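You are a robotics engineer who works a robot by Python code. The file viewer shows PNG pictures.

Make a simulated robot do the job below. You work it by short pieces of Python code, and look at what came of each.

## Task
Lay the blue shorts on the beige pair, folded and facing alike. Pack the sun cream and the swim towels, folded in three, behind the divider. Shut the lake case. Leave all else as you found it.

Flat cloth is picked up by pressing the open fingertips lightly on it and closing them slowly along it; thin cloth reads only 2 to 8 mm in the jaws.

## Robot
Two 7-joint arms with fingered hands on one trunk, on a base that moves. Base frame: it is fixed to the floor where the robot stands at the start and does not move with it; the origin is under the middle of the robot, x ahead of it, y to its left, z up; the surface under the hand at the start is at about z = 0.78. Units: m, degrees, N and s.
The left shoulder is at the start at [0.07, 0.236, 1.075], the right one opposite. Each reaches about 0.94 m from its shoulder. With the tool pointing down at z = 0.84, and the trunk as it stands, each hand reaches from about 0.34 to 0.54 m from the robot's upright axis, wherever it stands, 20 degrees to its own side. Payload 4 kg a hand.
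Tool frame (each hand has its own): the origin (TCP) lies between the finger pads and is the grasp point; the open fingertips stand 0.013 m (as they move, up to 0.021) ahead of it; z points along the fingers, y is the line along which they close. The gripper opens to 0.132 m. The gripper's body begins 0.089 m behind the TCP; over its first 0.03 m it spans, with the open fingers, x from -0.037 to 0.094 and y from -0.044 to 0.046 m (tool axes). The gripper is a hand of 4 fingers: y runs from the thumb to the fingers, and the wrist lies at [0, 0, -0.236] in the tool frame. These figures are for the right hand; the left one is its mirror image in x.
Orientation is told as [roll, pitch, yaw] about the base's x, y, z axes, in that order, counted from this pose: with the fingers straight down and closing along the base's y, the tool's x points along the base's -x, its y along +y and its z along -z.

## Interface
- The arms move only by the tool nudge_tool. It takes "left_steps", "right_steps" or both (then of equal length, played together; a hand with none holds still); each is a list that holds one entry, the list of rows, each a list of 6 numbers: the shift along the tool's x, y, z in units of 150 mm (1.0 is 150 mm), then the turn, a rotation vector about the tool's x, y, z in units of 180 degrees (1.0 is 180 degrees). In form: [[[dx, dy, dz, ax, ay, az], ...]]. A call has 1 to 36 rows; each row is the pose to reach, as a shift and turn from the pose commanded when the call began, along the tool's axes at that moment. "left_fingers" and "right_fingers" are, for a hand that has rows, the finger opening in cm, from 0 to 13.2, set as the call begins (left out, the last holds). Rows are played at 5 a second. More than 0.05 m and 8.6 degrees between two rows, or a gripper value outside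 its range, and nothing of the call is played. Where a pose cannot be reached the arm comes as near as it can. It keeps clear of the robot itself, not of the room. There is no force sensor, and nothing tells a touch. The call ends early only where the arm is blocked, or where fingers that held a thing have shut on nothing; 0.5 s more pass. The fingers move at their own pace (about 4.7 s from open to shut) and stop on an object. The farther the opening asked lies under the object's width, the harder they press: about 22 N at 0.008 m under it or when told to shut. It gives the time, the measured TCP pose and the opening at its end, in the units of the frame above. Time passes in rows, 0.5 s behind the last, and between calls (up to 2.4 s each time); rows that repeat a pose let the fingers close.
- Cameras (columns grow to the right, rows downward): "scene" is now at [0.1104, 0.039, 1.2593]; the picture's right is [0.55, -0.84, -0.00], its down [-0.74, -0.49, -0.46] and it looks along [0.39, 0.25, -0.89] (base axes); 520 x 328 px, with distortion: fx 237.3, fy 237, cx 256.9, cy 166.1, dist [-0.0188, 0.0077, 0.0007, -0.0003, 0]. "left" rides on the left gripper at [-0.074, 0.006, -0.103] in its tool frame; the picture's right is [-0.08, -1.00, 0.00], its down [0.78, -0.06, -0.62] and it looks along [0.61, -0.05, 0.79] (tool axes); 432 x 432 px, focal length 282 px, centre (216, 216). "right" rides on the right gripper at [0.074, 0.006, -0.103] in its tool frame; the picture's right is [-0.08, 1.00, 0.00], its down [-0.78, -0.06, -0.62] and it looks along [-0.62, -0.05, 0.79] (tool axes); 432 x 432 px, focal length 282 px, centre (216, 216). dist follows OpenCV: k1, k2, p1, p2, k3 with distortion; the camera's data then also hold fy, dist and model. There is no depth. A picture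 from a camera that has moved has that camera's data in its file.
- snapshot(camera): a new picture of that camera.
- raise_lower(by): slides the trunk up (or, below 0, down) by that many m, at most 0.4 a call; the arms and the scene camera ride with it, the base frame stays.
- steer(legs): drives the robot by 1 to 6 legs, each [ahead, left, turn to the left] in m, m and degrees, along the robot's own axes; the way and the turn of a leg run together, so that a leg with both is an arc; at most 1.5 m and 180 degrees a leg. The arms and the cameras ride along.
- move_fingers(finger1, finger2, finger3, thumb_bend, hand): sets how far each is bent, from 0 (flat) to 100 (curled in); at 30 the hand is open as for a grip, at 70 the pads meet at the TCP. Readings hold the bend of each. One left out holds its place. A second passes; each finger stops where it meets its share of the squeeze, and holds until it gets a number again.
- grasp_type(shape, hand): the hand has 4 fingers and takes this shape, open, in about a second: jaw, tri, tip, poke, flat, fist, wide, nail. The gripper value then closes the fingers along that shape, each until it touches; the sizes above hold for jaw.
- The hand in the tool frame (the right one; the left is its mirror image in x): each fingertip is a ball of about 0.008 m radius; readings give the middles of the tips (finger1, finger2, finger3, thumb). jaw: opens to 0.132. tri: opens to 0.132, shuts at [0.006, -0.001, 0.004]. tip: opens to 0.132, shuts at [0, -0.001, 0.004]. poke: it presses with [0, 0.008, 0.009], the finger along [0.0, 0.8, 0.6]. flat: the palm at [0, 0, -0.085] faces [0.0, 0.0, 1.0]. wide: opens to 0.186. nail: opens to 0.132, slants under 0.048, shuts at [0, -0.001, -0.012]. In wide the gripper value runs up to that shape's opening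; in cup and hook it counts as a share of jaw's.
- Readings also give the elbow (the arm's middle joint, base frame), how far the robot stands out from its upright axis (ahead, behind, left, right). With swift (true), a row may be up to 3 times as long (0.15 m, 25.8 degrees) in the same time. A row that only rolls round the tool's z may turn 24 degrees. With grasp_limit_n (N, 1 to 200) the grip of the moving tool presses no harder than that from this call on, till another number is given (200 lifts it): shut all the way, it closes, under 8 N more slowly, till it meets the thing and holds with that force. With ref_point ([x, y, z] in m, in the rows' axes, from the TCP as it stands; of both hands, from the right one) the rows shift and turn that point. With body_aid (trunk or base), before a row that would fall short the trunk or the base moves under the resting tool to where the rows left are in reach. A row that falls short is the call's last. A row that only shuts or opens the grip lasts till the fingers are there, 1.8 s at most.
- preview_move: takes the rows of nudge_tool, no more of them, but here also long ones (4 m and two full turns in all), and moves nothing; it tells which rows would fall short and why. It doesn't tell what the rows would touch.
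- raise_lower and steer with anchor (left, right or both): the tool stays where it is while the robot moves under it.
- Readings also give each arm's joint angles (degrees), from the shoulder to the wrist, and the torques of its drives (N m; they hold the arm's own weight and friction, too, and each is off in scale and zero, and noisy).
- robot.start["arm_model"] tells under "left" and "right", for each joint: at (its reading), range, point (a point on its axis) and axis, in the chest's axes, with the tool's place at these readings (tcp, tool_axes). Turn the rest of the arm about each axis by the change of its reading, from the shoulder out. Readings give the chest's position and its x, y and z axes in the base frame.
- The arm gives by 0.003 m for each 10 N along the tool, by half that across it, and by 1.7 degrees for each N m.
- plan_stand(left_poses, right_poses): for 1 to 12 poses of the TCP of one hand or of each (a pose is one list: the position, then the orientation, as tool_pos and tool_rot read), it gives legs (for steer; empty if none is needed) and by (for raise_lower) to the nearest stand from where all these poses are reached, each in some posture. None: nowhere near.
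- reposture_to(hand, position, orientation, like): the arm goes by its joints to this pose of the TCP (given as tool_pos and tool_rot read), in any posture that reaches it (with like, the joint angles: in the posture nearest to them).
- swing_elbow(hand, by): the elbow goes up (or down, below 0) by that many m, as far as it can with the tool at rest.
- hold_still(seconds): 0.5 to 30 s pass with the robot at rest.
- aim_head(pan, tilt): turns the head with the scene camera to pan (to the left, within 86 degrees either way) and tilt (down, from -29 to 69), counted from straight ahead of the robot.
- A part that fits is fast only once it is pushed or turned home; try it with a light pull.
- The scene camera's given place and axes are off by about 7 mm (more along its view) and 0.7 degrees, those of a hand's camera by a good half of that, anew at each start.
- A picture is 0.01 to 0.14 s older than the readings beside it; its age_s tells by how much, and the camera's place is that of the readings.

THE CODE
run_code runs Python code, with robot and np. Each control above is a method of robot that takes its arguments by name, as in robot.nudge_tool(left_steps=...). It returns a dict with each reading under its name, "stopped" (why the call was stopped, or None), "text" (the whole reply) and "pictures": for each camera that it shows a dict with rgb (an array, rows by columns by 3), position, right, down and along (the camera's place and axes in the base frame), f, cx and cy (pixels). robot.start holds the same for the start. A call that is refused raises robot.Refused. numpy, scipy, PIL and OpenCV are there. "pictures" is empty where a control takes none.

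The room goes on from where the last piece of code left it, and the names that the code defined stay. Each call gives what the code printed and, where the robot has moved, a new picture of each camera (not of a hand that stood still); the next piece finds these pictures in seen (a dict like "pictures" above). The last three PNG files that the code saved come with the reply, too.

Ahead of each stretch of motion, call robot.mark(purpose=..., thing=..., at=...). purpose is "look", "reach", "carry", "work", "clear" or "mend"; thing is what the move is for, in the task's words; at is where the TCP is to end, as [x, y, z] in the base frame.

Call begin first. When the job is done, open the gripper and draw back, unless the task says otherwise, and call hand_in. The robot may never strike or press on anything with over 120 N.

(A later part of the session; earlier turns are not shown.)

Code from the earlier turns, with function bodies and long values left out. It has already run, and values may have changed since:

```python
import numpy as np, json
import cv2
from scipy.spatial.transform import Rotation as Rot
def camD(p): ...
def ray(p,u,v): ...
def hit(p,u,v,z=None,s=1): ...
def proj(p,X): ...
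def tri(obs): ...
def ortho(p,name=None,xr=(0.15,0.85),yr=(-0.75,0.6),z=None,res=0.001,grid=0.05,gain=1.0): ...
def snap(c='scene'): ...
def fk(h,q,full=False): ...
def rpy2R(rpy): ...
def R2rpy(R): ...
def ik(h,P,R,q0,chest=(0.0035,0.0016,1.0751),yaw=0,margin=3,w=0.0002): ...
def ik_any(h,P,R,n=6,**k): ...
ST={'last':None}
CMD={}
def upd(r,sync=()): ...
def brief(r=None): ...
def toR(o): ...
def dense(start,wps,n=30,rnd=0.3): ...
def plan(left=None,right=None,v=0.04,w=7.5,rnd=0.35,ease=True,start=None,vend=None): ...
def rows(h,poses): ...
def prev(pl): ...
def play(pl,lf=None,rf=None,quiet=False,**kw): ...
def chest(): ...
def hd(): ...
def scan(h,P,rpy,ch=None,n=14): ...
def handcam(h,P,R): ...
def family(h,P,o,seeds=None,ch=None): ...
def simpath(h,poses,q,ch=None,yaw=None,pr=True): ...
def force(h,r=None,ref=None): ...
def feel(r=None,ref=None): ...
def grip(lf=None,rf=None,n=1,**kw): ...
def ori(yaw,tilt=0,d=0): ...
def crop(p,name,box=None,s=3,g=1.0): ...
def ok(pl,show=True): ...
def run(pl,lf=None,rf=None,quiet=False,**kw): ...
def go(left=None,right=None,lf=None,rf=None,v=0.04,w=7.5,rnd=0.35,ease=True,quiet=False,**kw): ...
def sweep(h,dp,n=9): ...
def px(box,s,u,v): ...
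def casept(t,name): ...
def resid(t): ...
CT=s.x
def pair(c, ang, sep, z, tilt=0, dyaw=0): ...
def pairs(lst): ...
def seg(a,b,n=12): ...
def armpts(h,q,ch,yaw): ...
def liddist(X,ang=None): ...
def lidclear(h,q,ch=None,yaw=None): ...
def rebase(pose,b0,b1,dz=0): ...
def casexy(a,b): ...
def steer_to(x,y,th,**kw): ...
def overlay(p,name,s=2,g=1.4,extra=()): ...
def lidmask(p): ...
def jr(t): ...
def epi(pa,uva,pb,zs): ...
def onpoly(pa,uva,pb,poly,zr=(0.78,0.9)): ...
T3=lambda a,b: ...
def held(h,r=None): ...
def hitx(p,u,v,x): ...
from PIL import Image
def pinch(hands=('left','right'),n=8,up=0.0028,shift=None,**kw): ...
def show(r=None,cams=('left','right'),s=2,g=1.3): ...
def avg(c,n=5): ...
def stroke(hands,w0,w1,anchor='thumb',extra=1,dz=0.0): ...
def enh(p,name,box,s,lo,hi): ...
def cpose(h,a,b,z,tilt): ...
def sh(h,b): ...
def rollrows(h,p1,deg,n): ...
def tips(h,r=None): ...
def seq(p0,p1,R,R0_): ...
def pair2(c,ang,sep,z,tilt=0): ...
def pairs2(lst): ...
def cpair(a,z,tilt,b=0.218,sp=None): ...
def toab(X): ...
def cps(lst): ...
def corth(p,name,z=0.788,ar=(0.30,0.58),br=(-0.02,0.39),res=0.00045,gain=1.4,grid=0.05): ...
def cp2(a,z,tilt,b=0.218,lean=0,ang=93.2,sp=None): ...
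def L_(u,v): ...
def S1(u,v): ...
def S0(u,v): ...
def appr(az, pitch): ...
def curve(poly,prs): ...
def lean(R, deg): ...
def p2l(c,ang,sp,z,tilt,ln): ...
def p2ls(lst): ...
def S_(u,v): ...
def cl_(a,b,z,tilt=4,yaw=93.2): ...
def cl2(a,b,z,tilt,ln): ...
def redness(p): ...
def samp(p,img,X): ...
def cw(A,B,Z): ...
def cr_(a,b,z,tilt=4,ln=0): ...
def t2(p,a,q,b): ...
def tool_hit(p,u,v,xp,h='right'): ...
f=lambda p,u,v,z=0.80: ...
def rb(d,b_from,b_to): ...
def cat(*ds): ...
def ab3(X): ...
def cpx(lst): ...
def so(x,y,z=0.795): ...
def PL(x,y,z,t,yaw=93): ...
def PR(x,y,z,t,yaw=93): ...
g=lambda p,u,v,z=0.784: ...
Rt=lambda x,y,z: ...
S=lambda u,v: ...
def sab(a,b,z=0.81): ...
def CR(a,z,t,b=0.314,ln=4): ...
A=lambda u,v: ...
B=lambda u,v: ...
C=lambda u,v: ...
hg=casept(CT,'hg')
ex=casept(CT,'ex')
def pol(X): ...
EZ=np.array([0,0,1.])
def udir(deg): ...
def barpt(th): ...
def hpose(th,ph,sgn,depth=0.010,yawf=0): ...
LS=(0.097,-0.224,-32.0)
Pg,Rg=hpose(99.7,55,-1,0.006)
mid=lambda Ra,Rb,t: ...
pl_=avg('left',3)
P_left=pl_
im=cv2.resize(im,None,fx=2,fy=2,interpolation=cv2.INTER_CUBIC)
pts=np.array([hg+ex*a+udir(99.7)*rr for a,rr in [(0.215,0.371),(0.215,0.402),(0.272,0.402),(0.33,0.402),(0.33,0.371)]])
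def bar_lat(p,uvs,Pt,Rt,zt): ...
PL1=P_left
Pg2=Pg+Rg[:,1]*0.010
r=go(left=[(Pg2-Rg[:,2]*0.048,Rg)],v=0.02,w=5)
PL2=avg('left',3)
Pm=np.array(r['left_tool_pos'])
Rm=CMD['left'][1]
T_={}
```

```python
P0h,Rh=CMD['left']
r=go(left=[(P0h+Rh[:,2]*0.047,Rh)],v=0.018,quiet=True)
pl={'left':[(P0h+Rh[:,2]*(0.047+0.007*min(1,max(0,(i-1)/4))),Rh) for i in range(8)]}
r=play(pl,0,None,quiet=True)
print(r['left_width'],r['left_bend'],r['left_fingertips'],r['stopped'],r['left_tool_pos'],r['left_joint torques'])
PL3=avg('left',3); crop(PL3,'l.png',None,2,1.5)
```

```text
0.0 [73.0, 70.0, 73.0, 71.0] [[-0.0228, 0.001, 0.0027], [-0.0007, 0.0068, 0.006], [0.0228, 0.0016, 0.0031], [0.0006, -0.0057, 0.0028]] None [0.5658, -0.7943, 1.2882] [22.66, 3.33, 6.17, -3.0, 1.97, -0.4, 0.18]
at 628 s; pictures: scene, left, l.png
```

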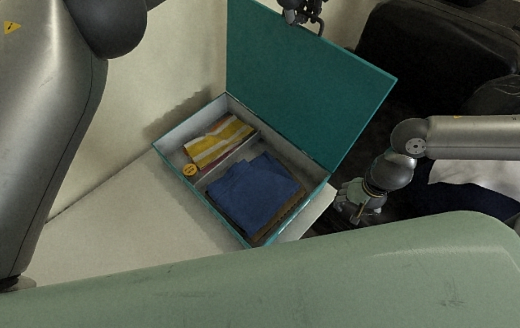

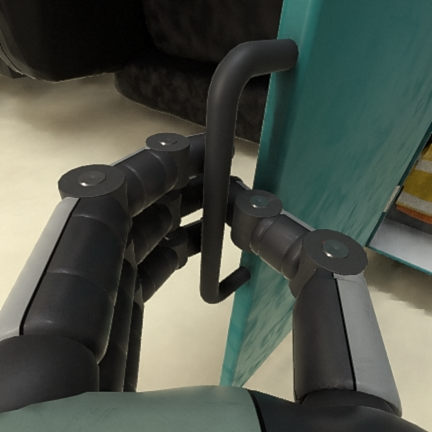

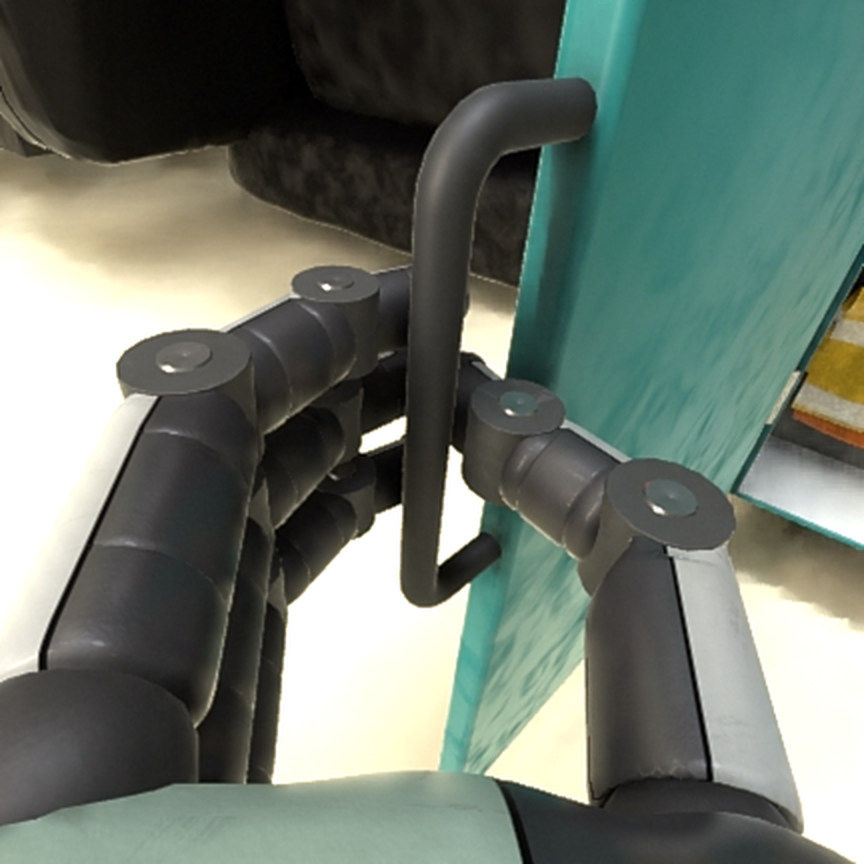

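```python
def barpos(p,n,f,L=0.1172):
    Pt,Rt=np.array(ST['last']['left_tool_pos']),CMD['left'][1]
    zs=np.linspace(-0.05,0.06,221); best=min(zs,key=lambda z: abs(np.ptp(bar_lat(p,[n,f],Pt,Rt,z)[:,0])-L))
    return bar_lat(p,[n,f],Pt,Rt,best)
bp=barpos(PL3,(447,110),(418,598)); print(bp)
Pt,Rt=CMD['left']; B0=Pt+Rt@np.array([0,bp[:,1].mean(),bp[0,2]]); print(B0,pol(B0))
TH0=100.5; OFF=Pt+Rt@np.array([0,0,-0.011])-barpt(TH0); print(OFF)
def lpose(th,dr=0.0,dz=0.0):
    f_=th/TH0; ph=28+27*f_; P,Rm=hpose(th,ph,-1,0.011)
    off=ex*(OFF@ex)+(OFF-ex*(OFF@ex))*f_+udir(th)*(0.003*(1-f_)+dr)+EZ*dz
    return P+off,Rm
def swing(t0,t1,n,ease0=True,ease1=True,**kw):
    s=np.linspace(0,1,n+1)[1:]; e=0.45*s+0.55*(3*s**2-2*s**3)
    return {'left':[lpose(t0+(t1-t0)*a,**kw) for a in e]}
print(lpose(TH0)[0]-Pt)
robot.mark(purpose='work',thing='lake case lid',at=[float(v) for v in lpose(0)[0]])
r=run(swing(TH0,55,16))
print(r['left_width'],r['left_bend'],r['left_joint torques'])
PL4=avg('left',2); crop(PL4,'l.png',None,2,1.3)
```

```text
[[-0.0611  0.0026 -0.01  ]
 [ 0.0563 -0.0002 -0.01  ]]
[ 0.56250857 -0.78869022  1.29796832] {'a': 0.272, 'r': 0.409, 'th': 101.0}
[ 0.00018137 -0.00323406  0.00590093]
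[0. 0. 0.]
t 631.9 stopped None base [0.0934, -0.2183, -32.1] chest [0.0986, -0.226, 1.435]
  left [0.5484, -0.4896, 1.2221] [47.0, -0.1, -176.7] w 0.0 q [87.0, 48.8, -85.1, 127.0, -48.6, -16.9, 106.3] elb [0.6209, 0.011, 1.425]
  right [0.1655, -0.6505, 0.9638] [-0.3, 0.0, -72.0] w 0.0394 q [78.7, 74.6, -116.2, 133.5, -63.4, -27.0, 93.3] elb [-0.0451, -0.7992, 1.3979]
0.0 [72.0, 70.0, 71.0, 70.0] [15.94, -0.44, 9.55, -1.15, 1.69, -0.52, 0.14]
at 632 s; pictures: scene, left, l.png
```

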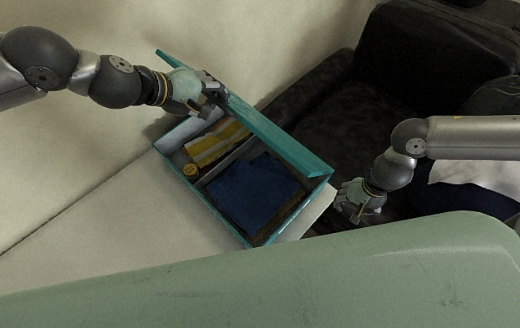

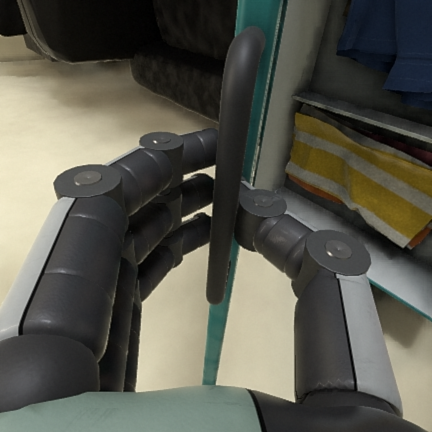

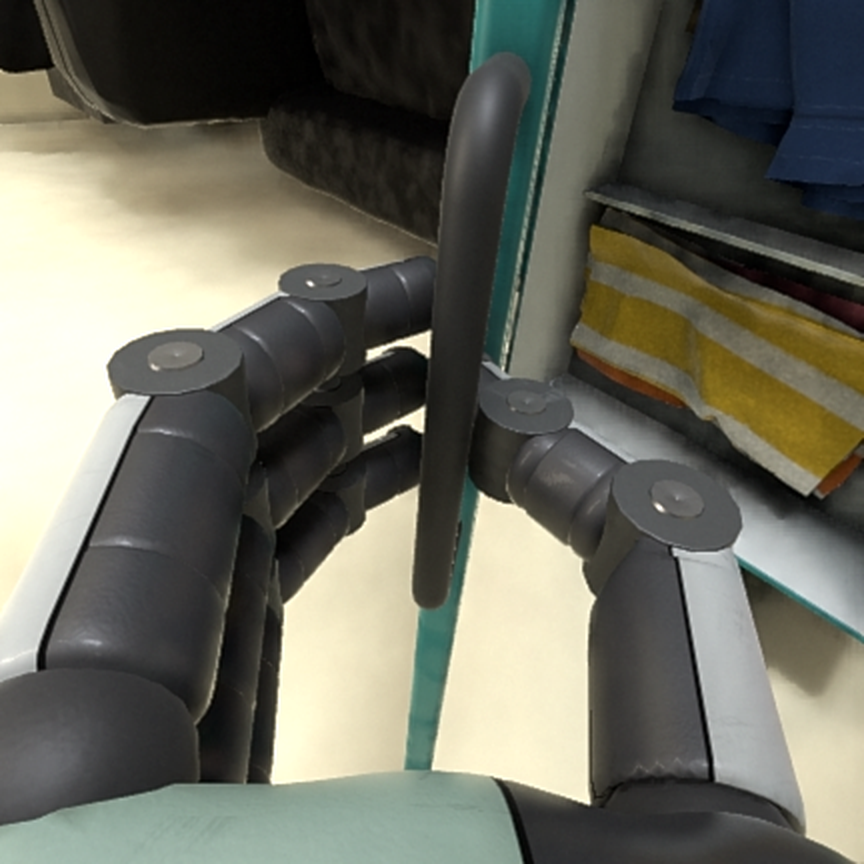

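```python
n=14; s=np.linspace(0,1,n+1)[1:]; e=0.45*s+0.55*(3*s**2-2*s**3)
pl={'left':[lpose(55+(8-55)*a,dr=-0.004*min(1,3*a)) for a in e]}
r=run(pl)
print(r['left_width'],r['left_bend'],r['left_joint torques'])
PL5=avg('left',2); crop(PL5,'l.png',None,2,1.2)
```

```text
t 635.2 stopped None base [0.0934, -0.2183, -32.1] chest [0.0982, -0.2242, 1.4341]
  left [0.5386, -0.3228, 0.9484] [61.4, 0.0, -176.7] w 0.0 q [41.0, 67.0, -103.3, 111.3, 16.2, 2.5, 47.1] elb [0.5291, 0.147, 1.3062]
  right [0.1656, -0.6496, 0.9643] [-0.3, 0.0, -72.0] w 0.0394 q [78.8, 74.5, -116.1, 133.5, -63.6, -26.8, 93.4] elb [-0.0451, -0.7992, 1.3979]
0.0 [73.0, 67.0, 73.0, 70.0] [7.95, 6.74, 4.89, 3.15, 0.61, 0.04, 0.12]
at 635 s; pictures: scene, left, l.png
```

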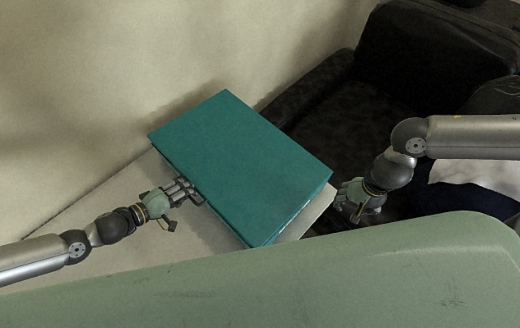

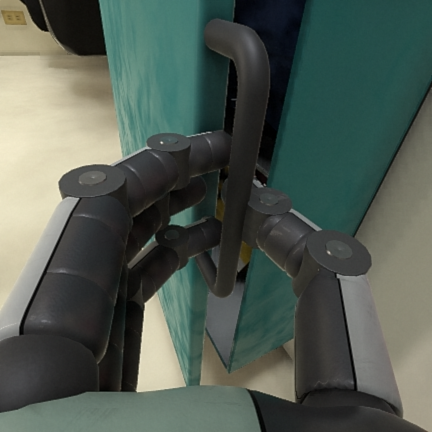

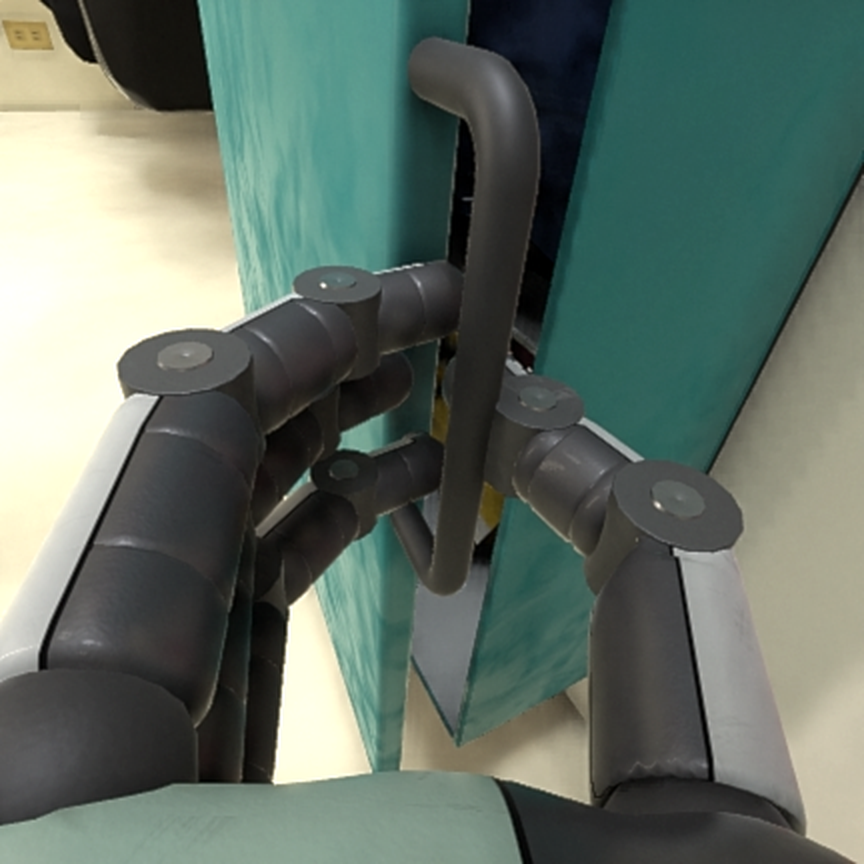

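```python
pl={'left':[lpose(t,dr=-0.003) for t in (7.0,5.4,3.8,2.4,1.4,0.7,0.3,0.2)]}
r=run(pl)
print(r['left_width'],r['left_bend'],r['left_joint torques'])
PL6=avg('left',2); crop(PL6,'l.png',None,2,1.2)
```

```text
OFF left 0.0131 2.7
clock: 637.3
left_tool_pos: [0.5385, -0.3145, 0.9052]
left_tool_rot: [64.6, 0.2, -176.7]
left_width: 0.0
left_shape: jaw
left_bend: [72.0, 61.0, 72.0, 70.0]
left_fingertips: [[-0.023, 0.0026, 0.003], [0.0003, 0.0206, 0.0084], [0.0232, 0.0025, 0.0038], [0.0001, -0.0053, 0.0032]]
left_joint angles: [36.4, 61.5, -104.7, 100.7, 23.6, 9.8, 46.9]
left_joint torques: [2.49, 3.01, -0.82, -2.68, -3.58, -3.29, 0.13]
left_elbow: [0.5248, 0.13, 1.2747]
right_tool_pos: [0.1642, -0.6478, 0.9649]
right_tool_rot: [-0.3, -0.1, -72.0]
right_width: 0.0394
right_shape: jaw
right_bend: [58.0, 58.0, 58.0, 58.0]
right_fingertips: [[0.0232, 0.0276, 0.0051], [-0.0005, 0.0282, 0.0057], [-0.0224, 0.0276, 0.0048], [-0.0003, -0.0288, 0.0037]]
right_joint angles: [78.8, 74.4, -116.1, 133.2, -63.6, -26.7, 93.3]
right_joint torques: [8.32, 4.0, 5.84, 4.8, -0.15, -0.04, 0.12]
right_elbow: [-0.0442, -0.799, 1.3969]
left joints allow a turn about the tool's z of: [230.0, -130.0]
trunk travel left (down, up): [-0.914, 0.026]
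robot x, y, heading: [0.0934, -0.2182, -32.1]
stands out: [0.46, 0.29, 0.6, 0.64]
chest position: [0.0948, -0.2209, 1.4342]
chest axes: [[0.849, -0.5284, 0.0015], [0.5284, 0.849, -0.0011], [-0.0007, 0.0017, 1.0]]
head pan, tilt: [-10.1, 62.0]
0.0 [72.0, 61.0, 72.0, 70.0] [2.49, 3.01, -0.82, -2.68, -3.58, -3.29, 0.13]
at 637 s; pictures: scene, left, l.png
```

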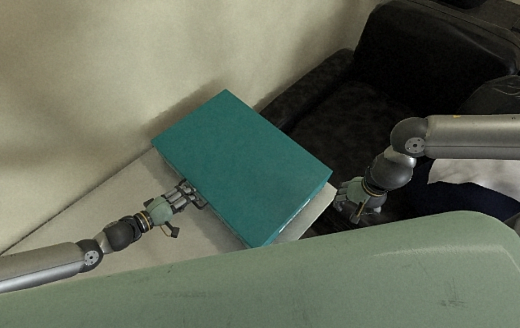

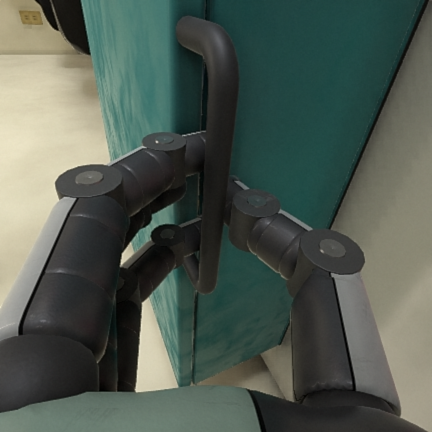

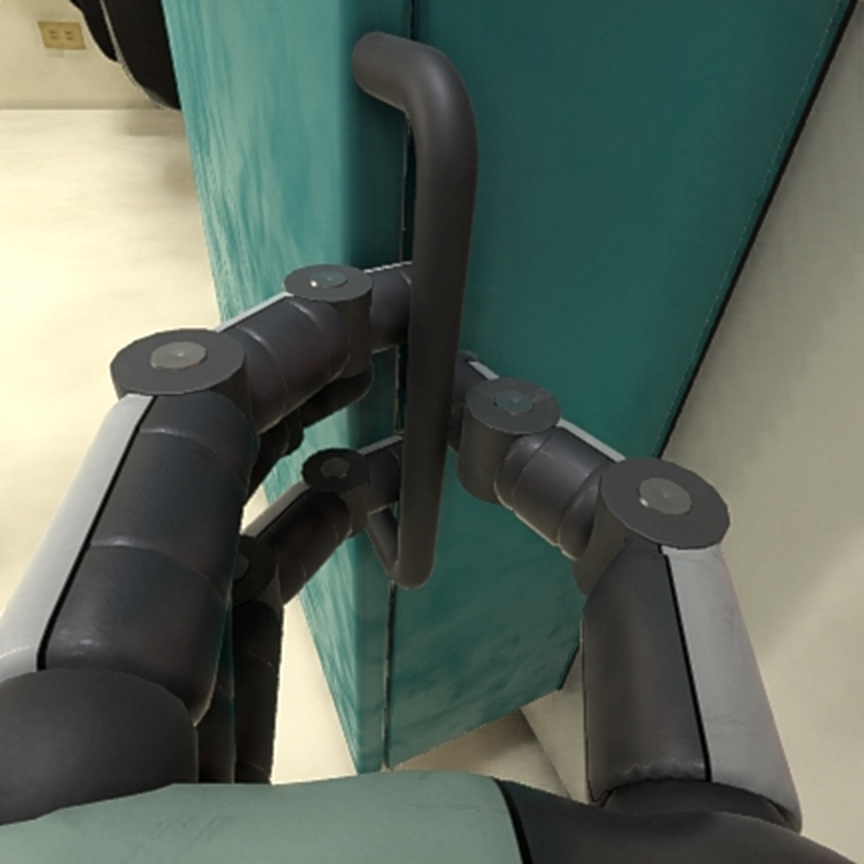

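```python
Pm=np.array(r['left_tool_pos']); Rm=CMD['left'][1]
robot.mark(purpose='clear',thing='lake case lid',at=[float(v) for v in Pm-Rm[:,2]*0.16+EZ*0.04])
P1=Pm-Rm[:,2]*0.003-EZ*0.001
pl={'left':[(P1,Rm)]*7}
r=play(pl,3.8,None,quiet=True); print(r['left_width'],r['left_bend'],r['left_tool_pos'],r['stopped'])
PL7=avg('left',2); crop(PL7,'l.png',None,2,1.2)
```

```text
0.0374 [58.0, 58.0, 59.0, 58.0] [0.5395, -0.3127, 0.9047] None
at 640 s; pictures: scene, left, l.png
```

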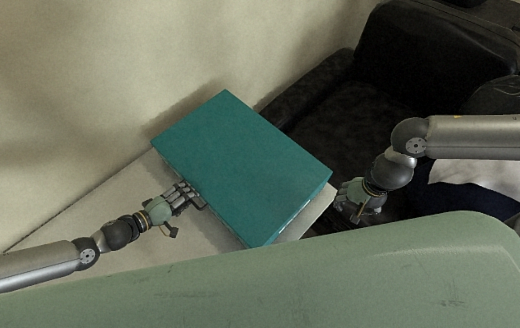

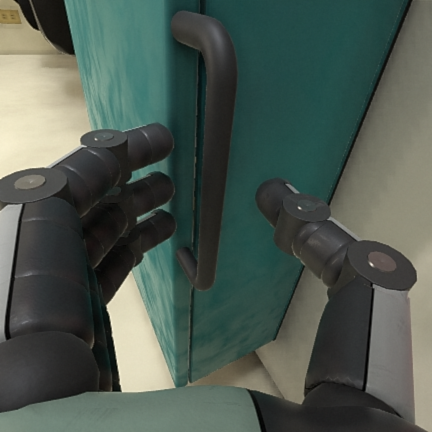

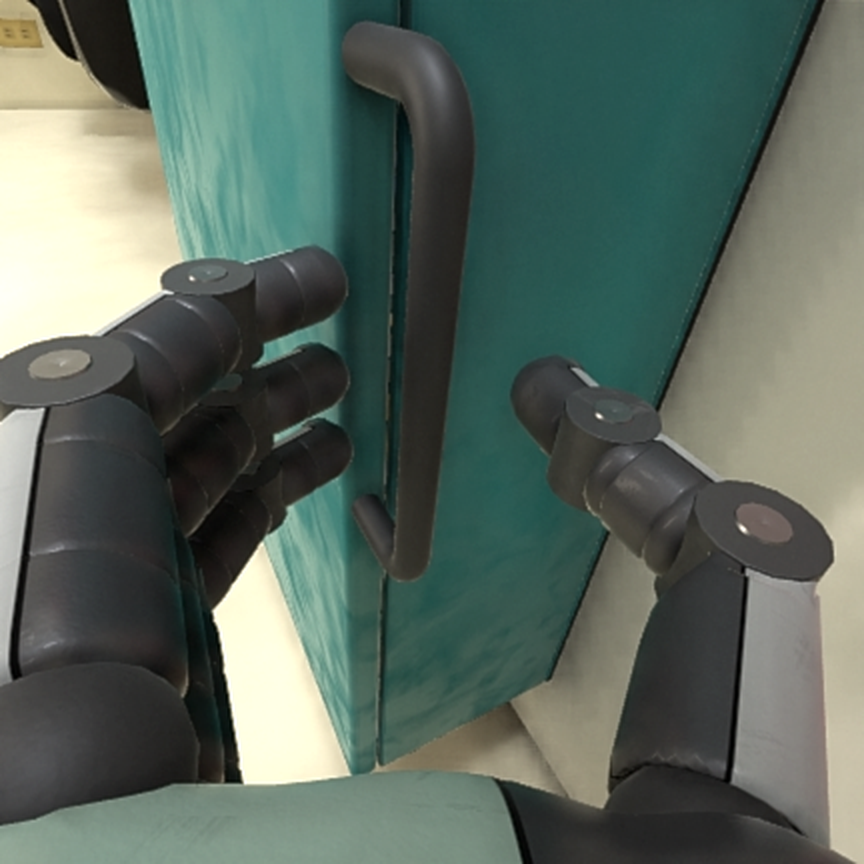

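```python
P1,Rm=CMD['left']
r=go(left=[(P1-Rm[:,2]*0.06,Rm),(P1-Rm[:,2]*0.15+EZ*0.035,Rot.from_rotvec(-ex*np.radians(0)).as_matrix()@Rm)],lf=6.0,v=0.03)
ps=avg('scene',6); P_scene=ps
im=cv2.resize(np.clip(ps['rgb']*1.2,0,255).astype(np.uint8),None,fx=2,fy=2,interpolation=cv2.INTER_CUBIC)
for n in ('NLb','NLt','FLb','FLt','FRt','NRt'):
    u,v=proj(ps,np.array([casept(CT,n)]))[0]; cv2.circle(im,(int(2*u+.5),int(2*v+.5)),3,(255,0,0),-1)
Image.fromarray(im).save('s.png')
crop(avg('left',3),'l.png',None,2,1.2); crop(avg('right',3),'r.png',None,2,1.2)
```

```text
t 641.3 stopped None base [0.0934, -0.2183, -32.1] chest [0.0976, -0.2243, 1.434]
  left [0.5326, -0.1803, 1.0101] [61.8, -0.1, -176.6] w 0.0595 q [37.4, 91.4, -104.3, 120.6, 17.1, 18.7, 43.9] elb [0.469, 0.2311, 1.4119]
  right [0.1654, -0.6497, 0.9642] [-0.3, 0.0, -72.0] w 0.0394 q [78.8, 74.5, -116.1, 133.4, -63.7, -26.8, 93.4] elb [-0.0452, -0.799, 1.3971]
at 641 s; pictures: scene, left, s.png, l.png, r.png
```

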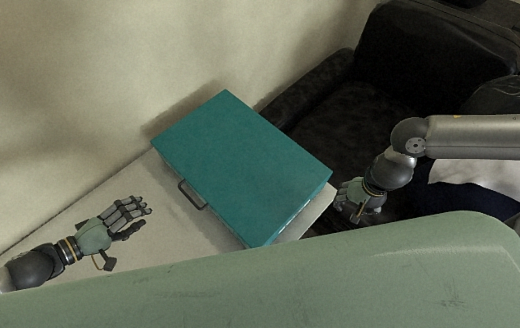

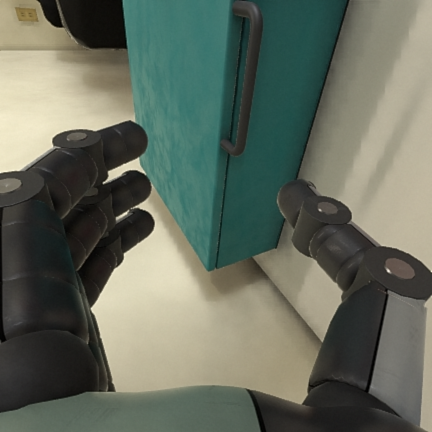

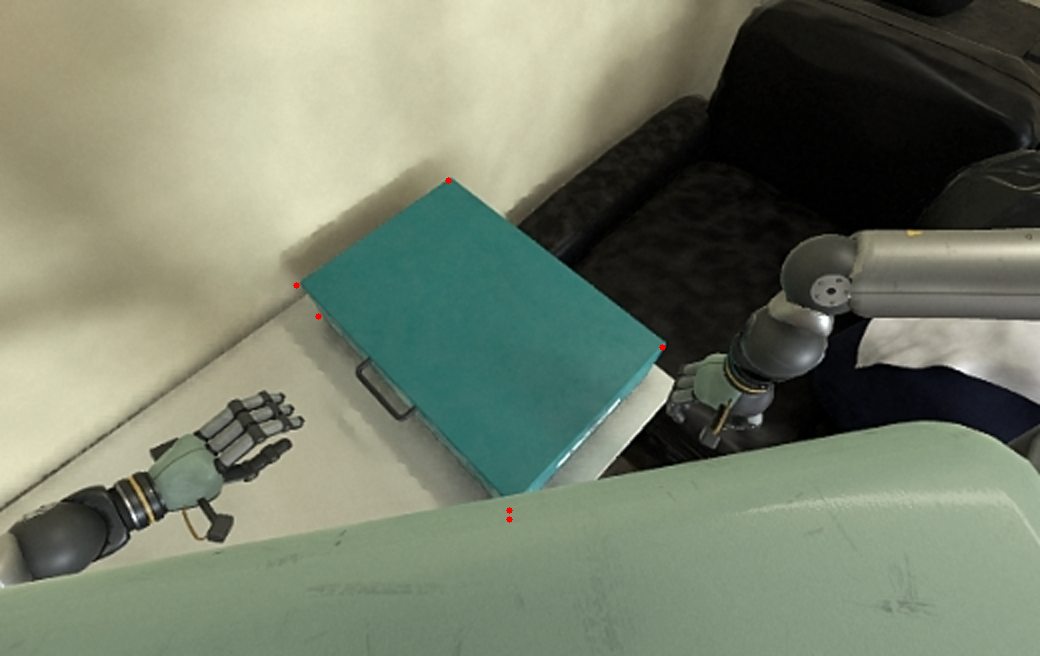

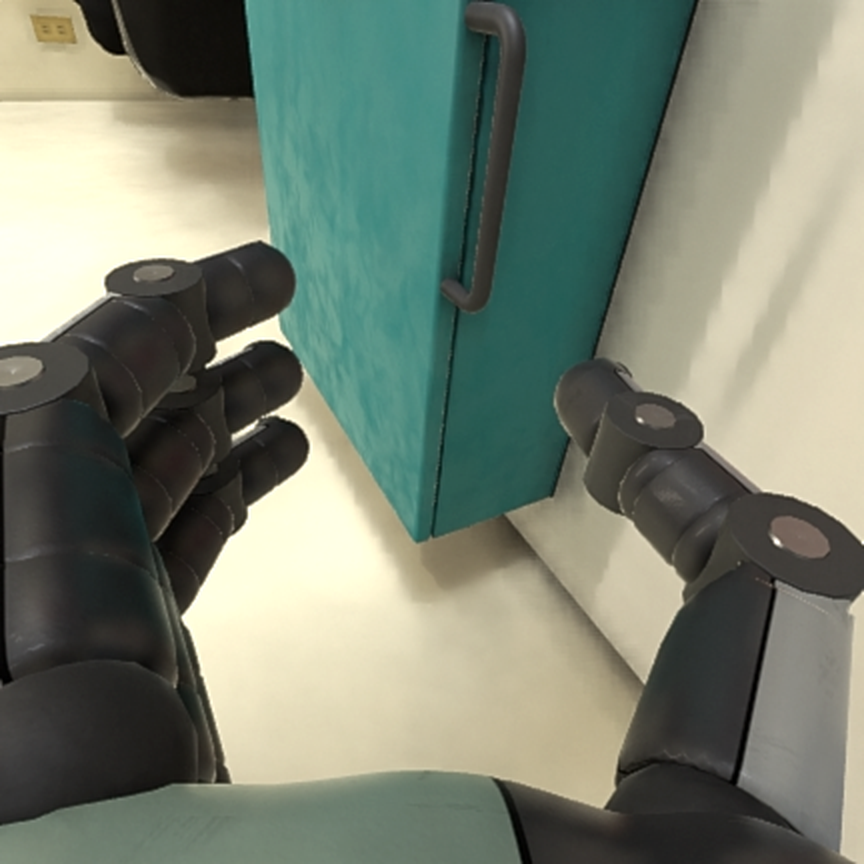

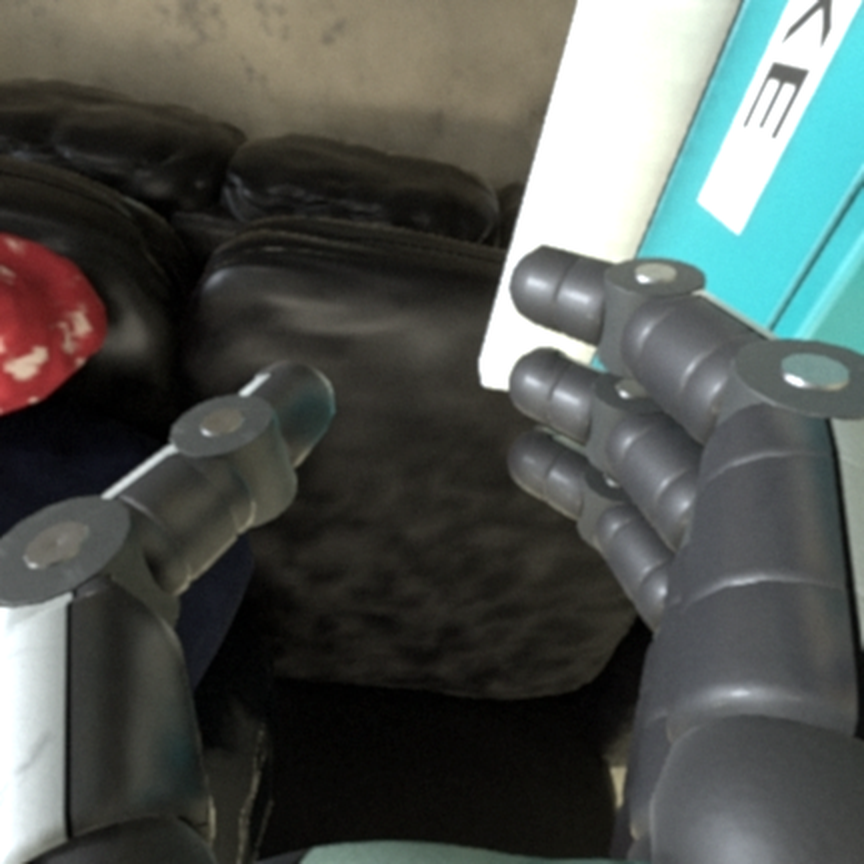

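Request:
hand_in()

```text
Handed in.
```

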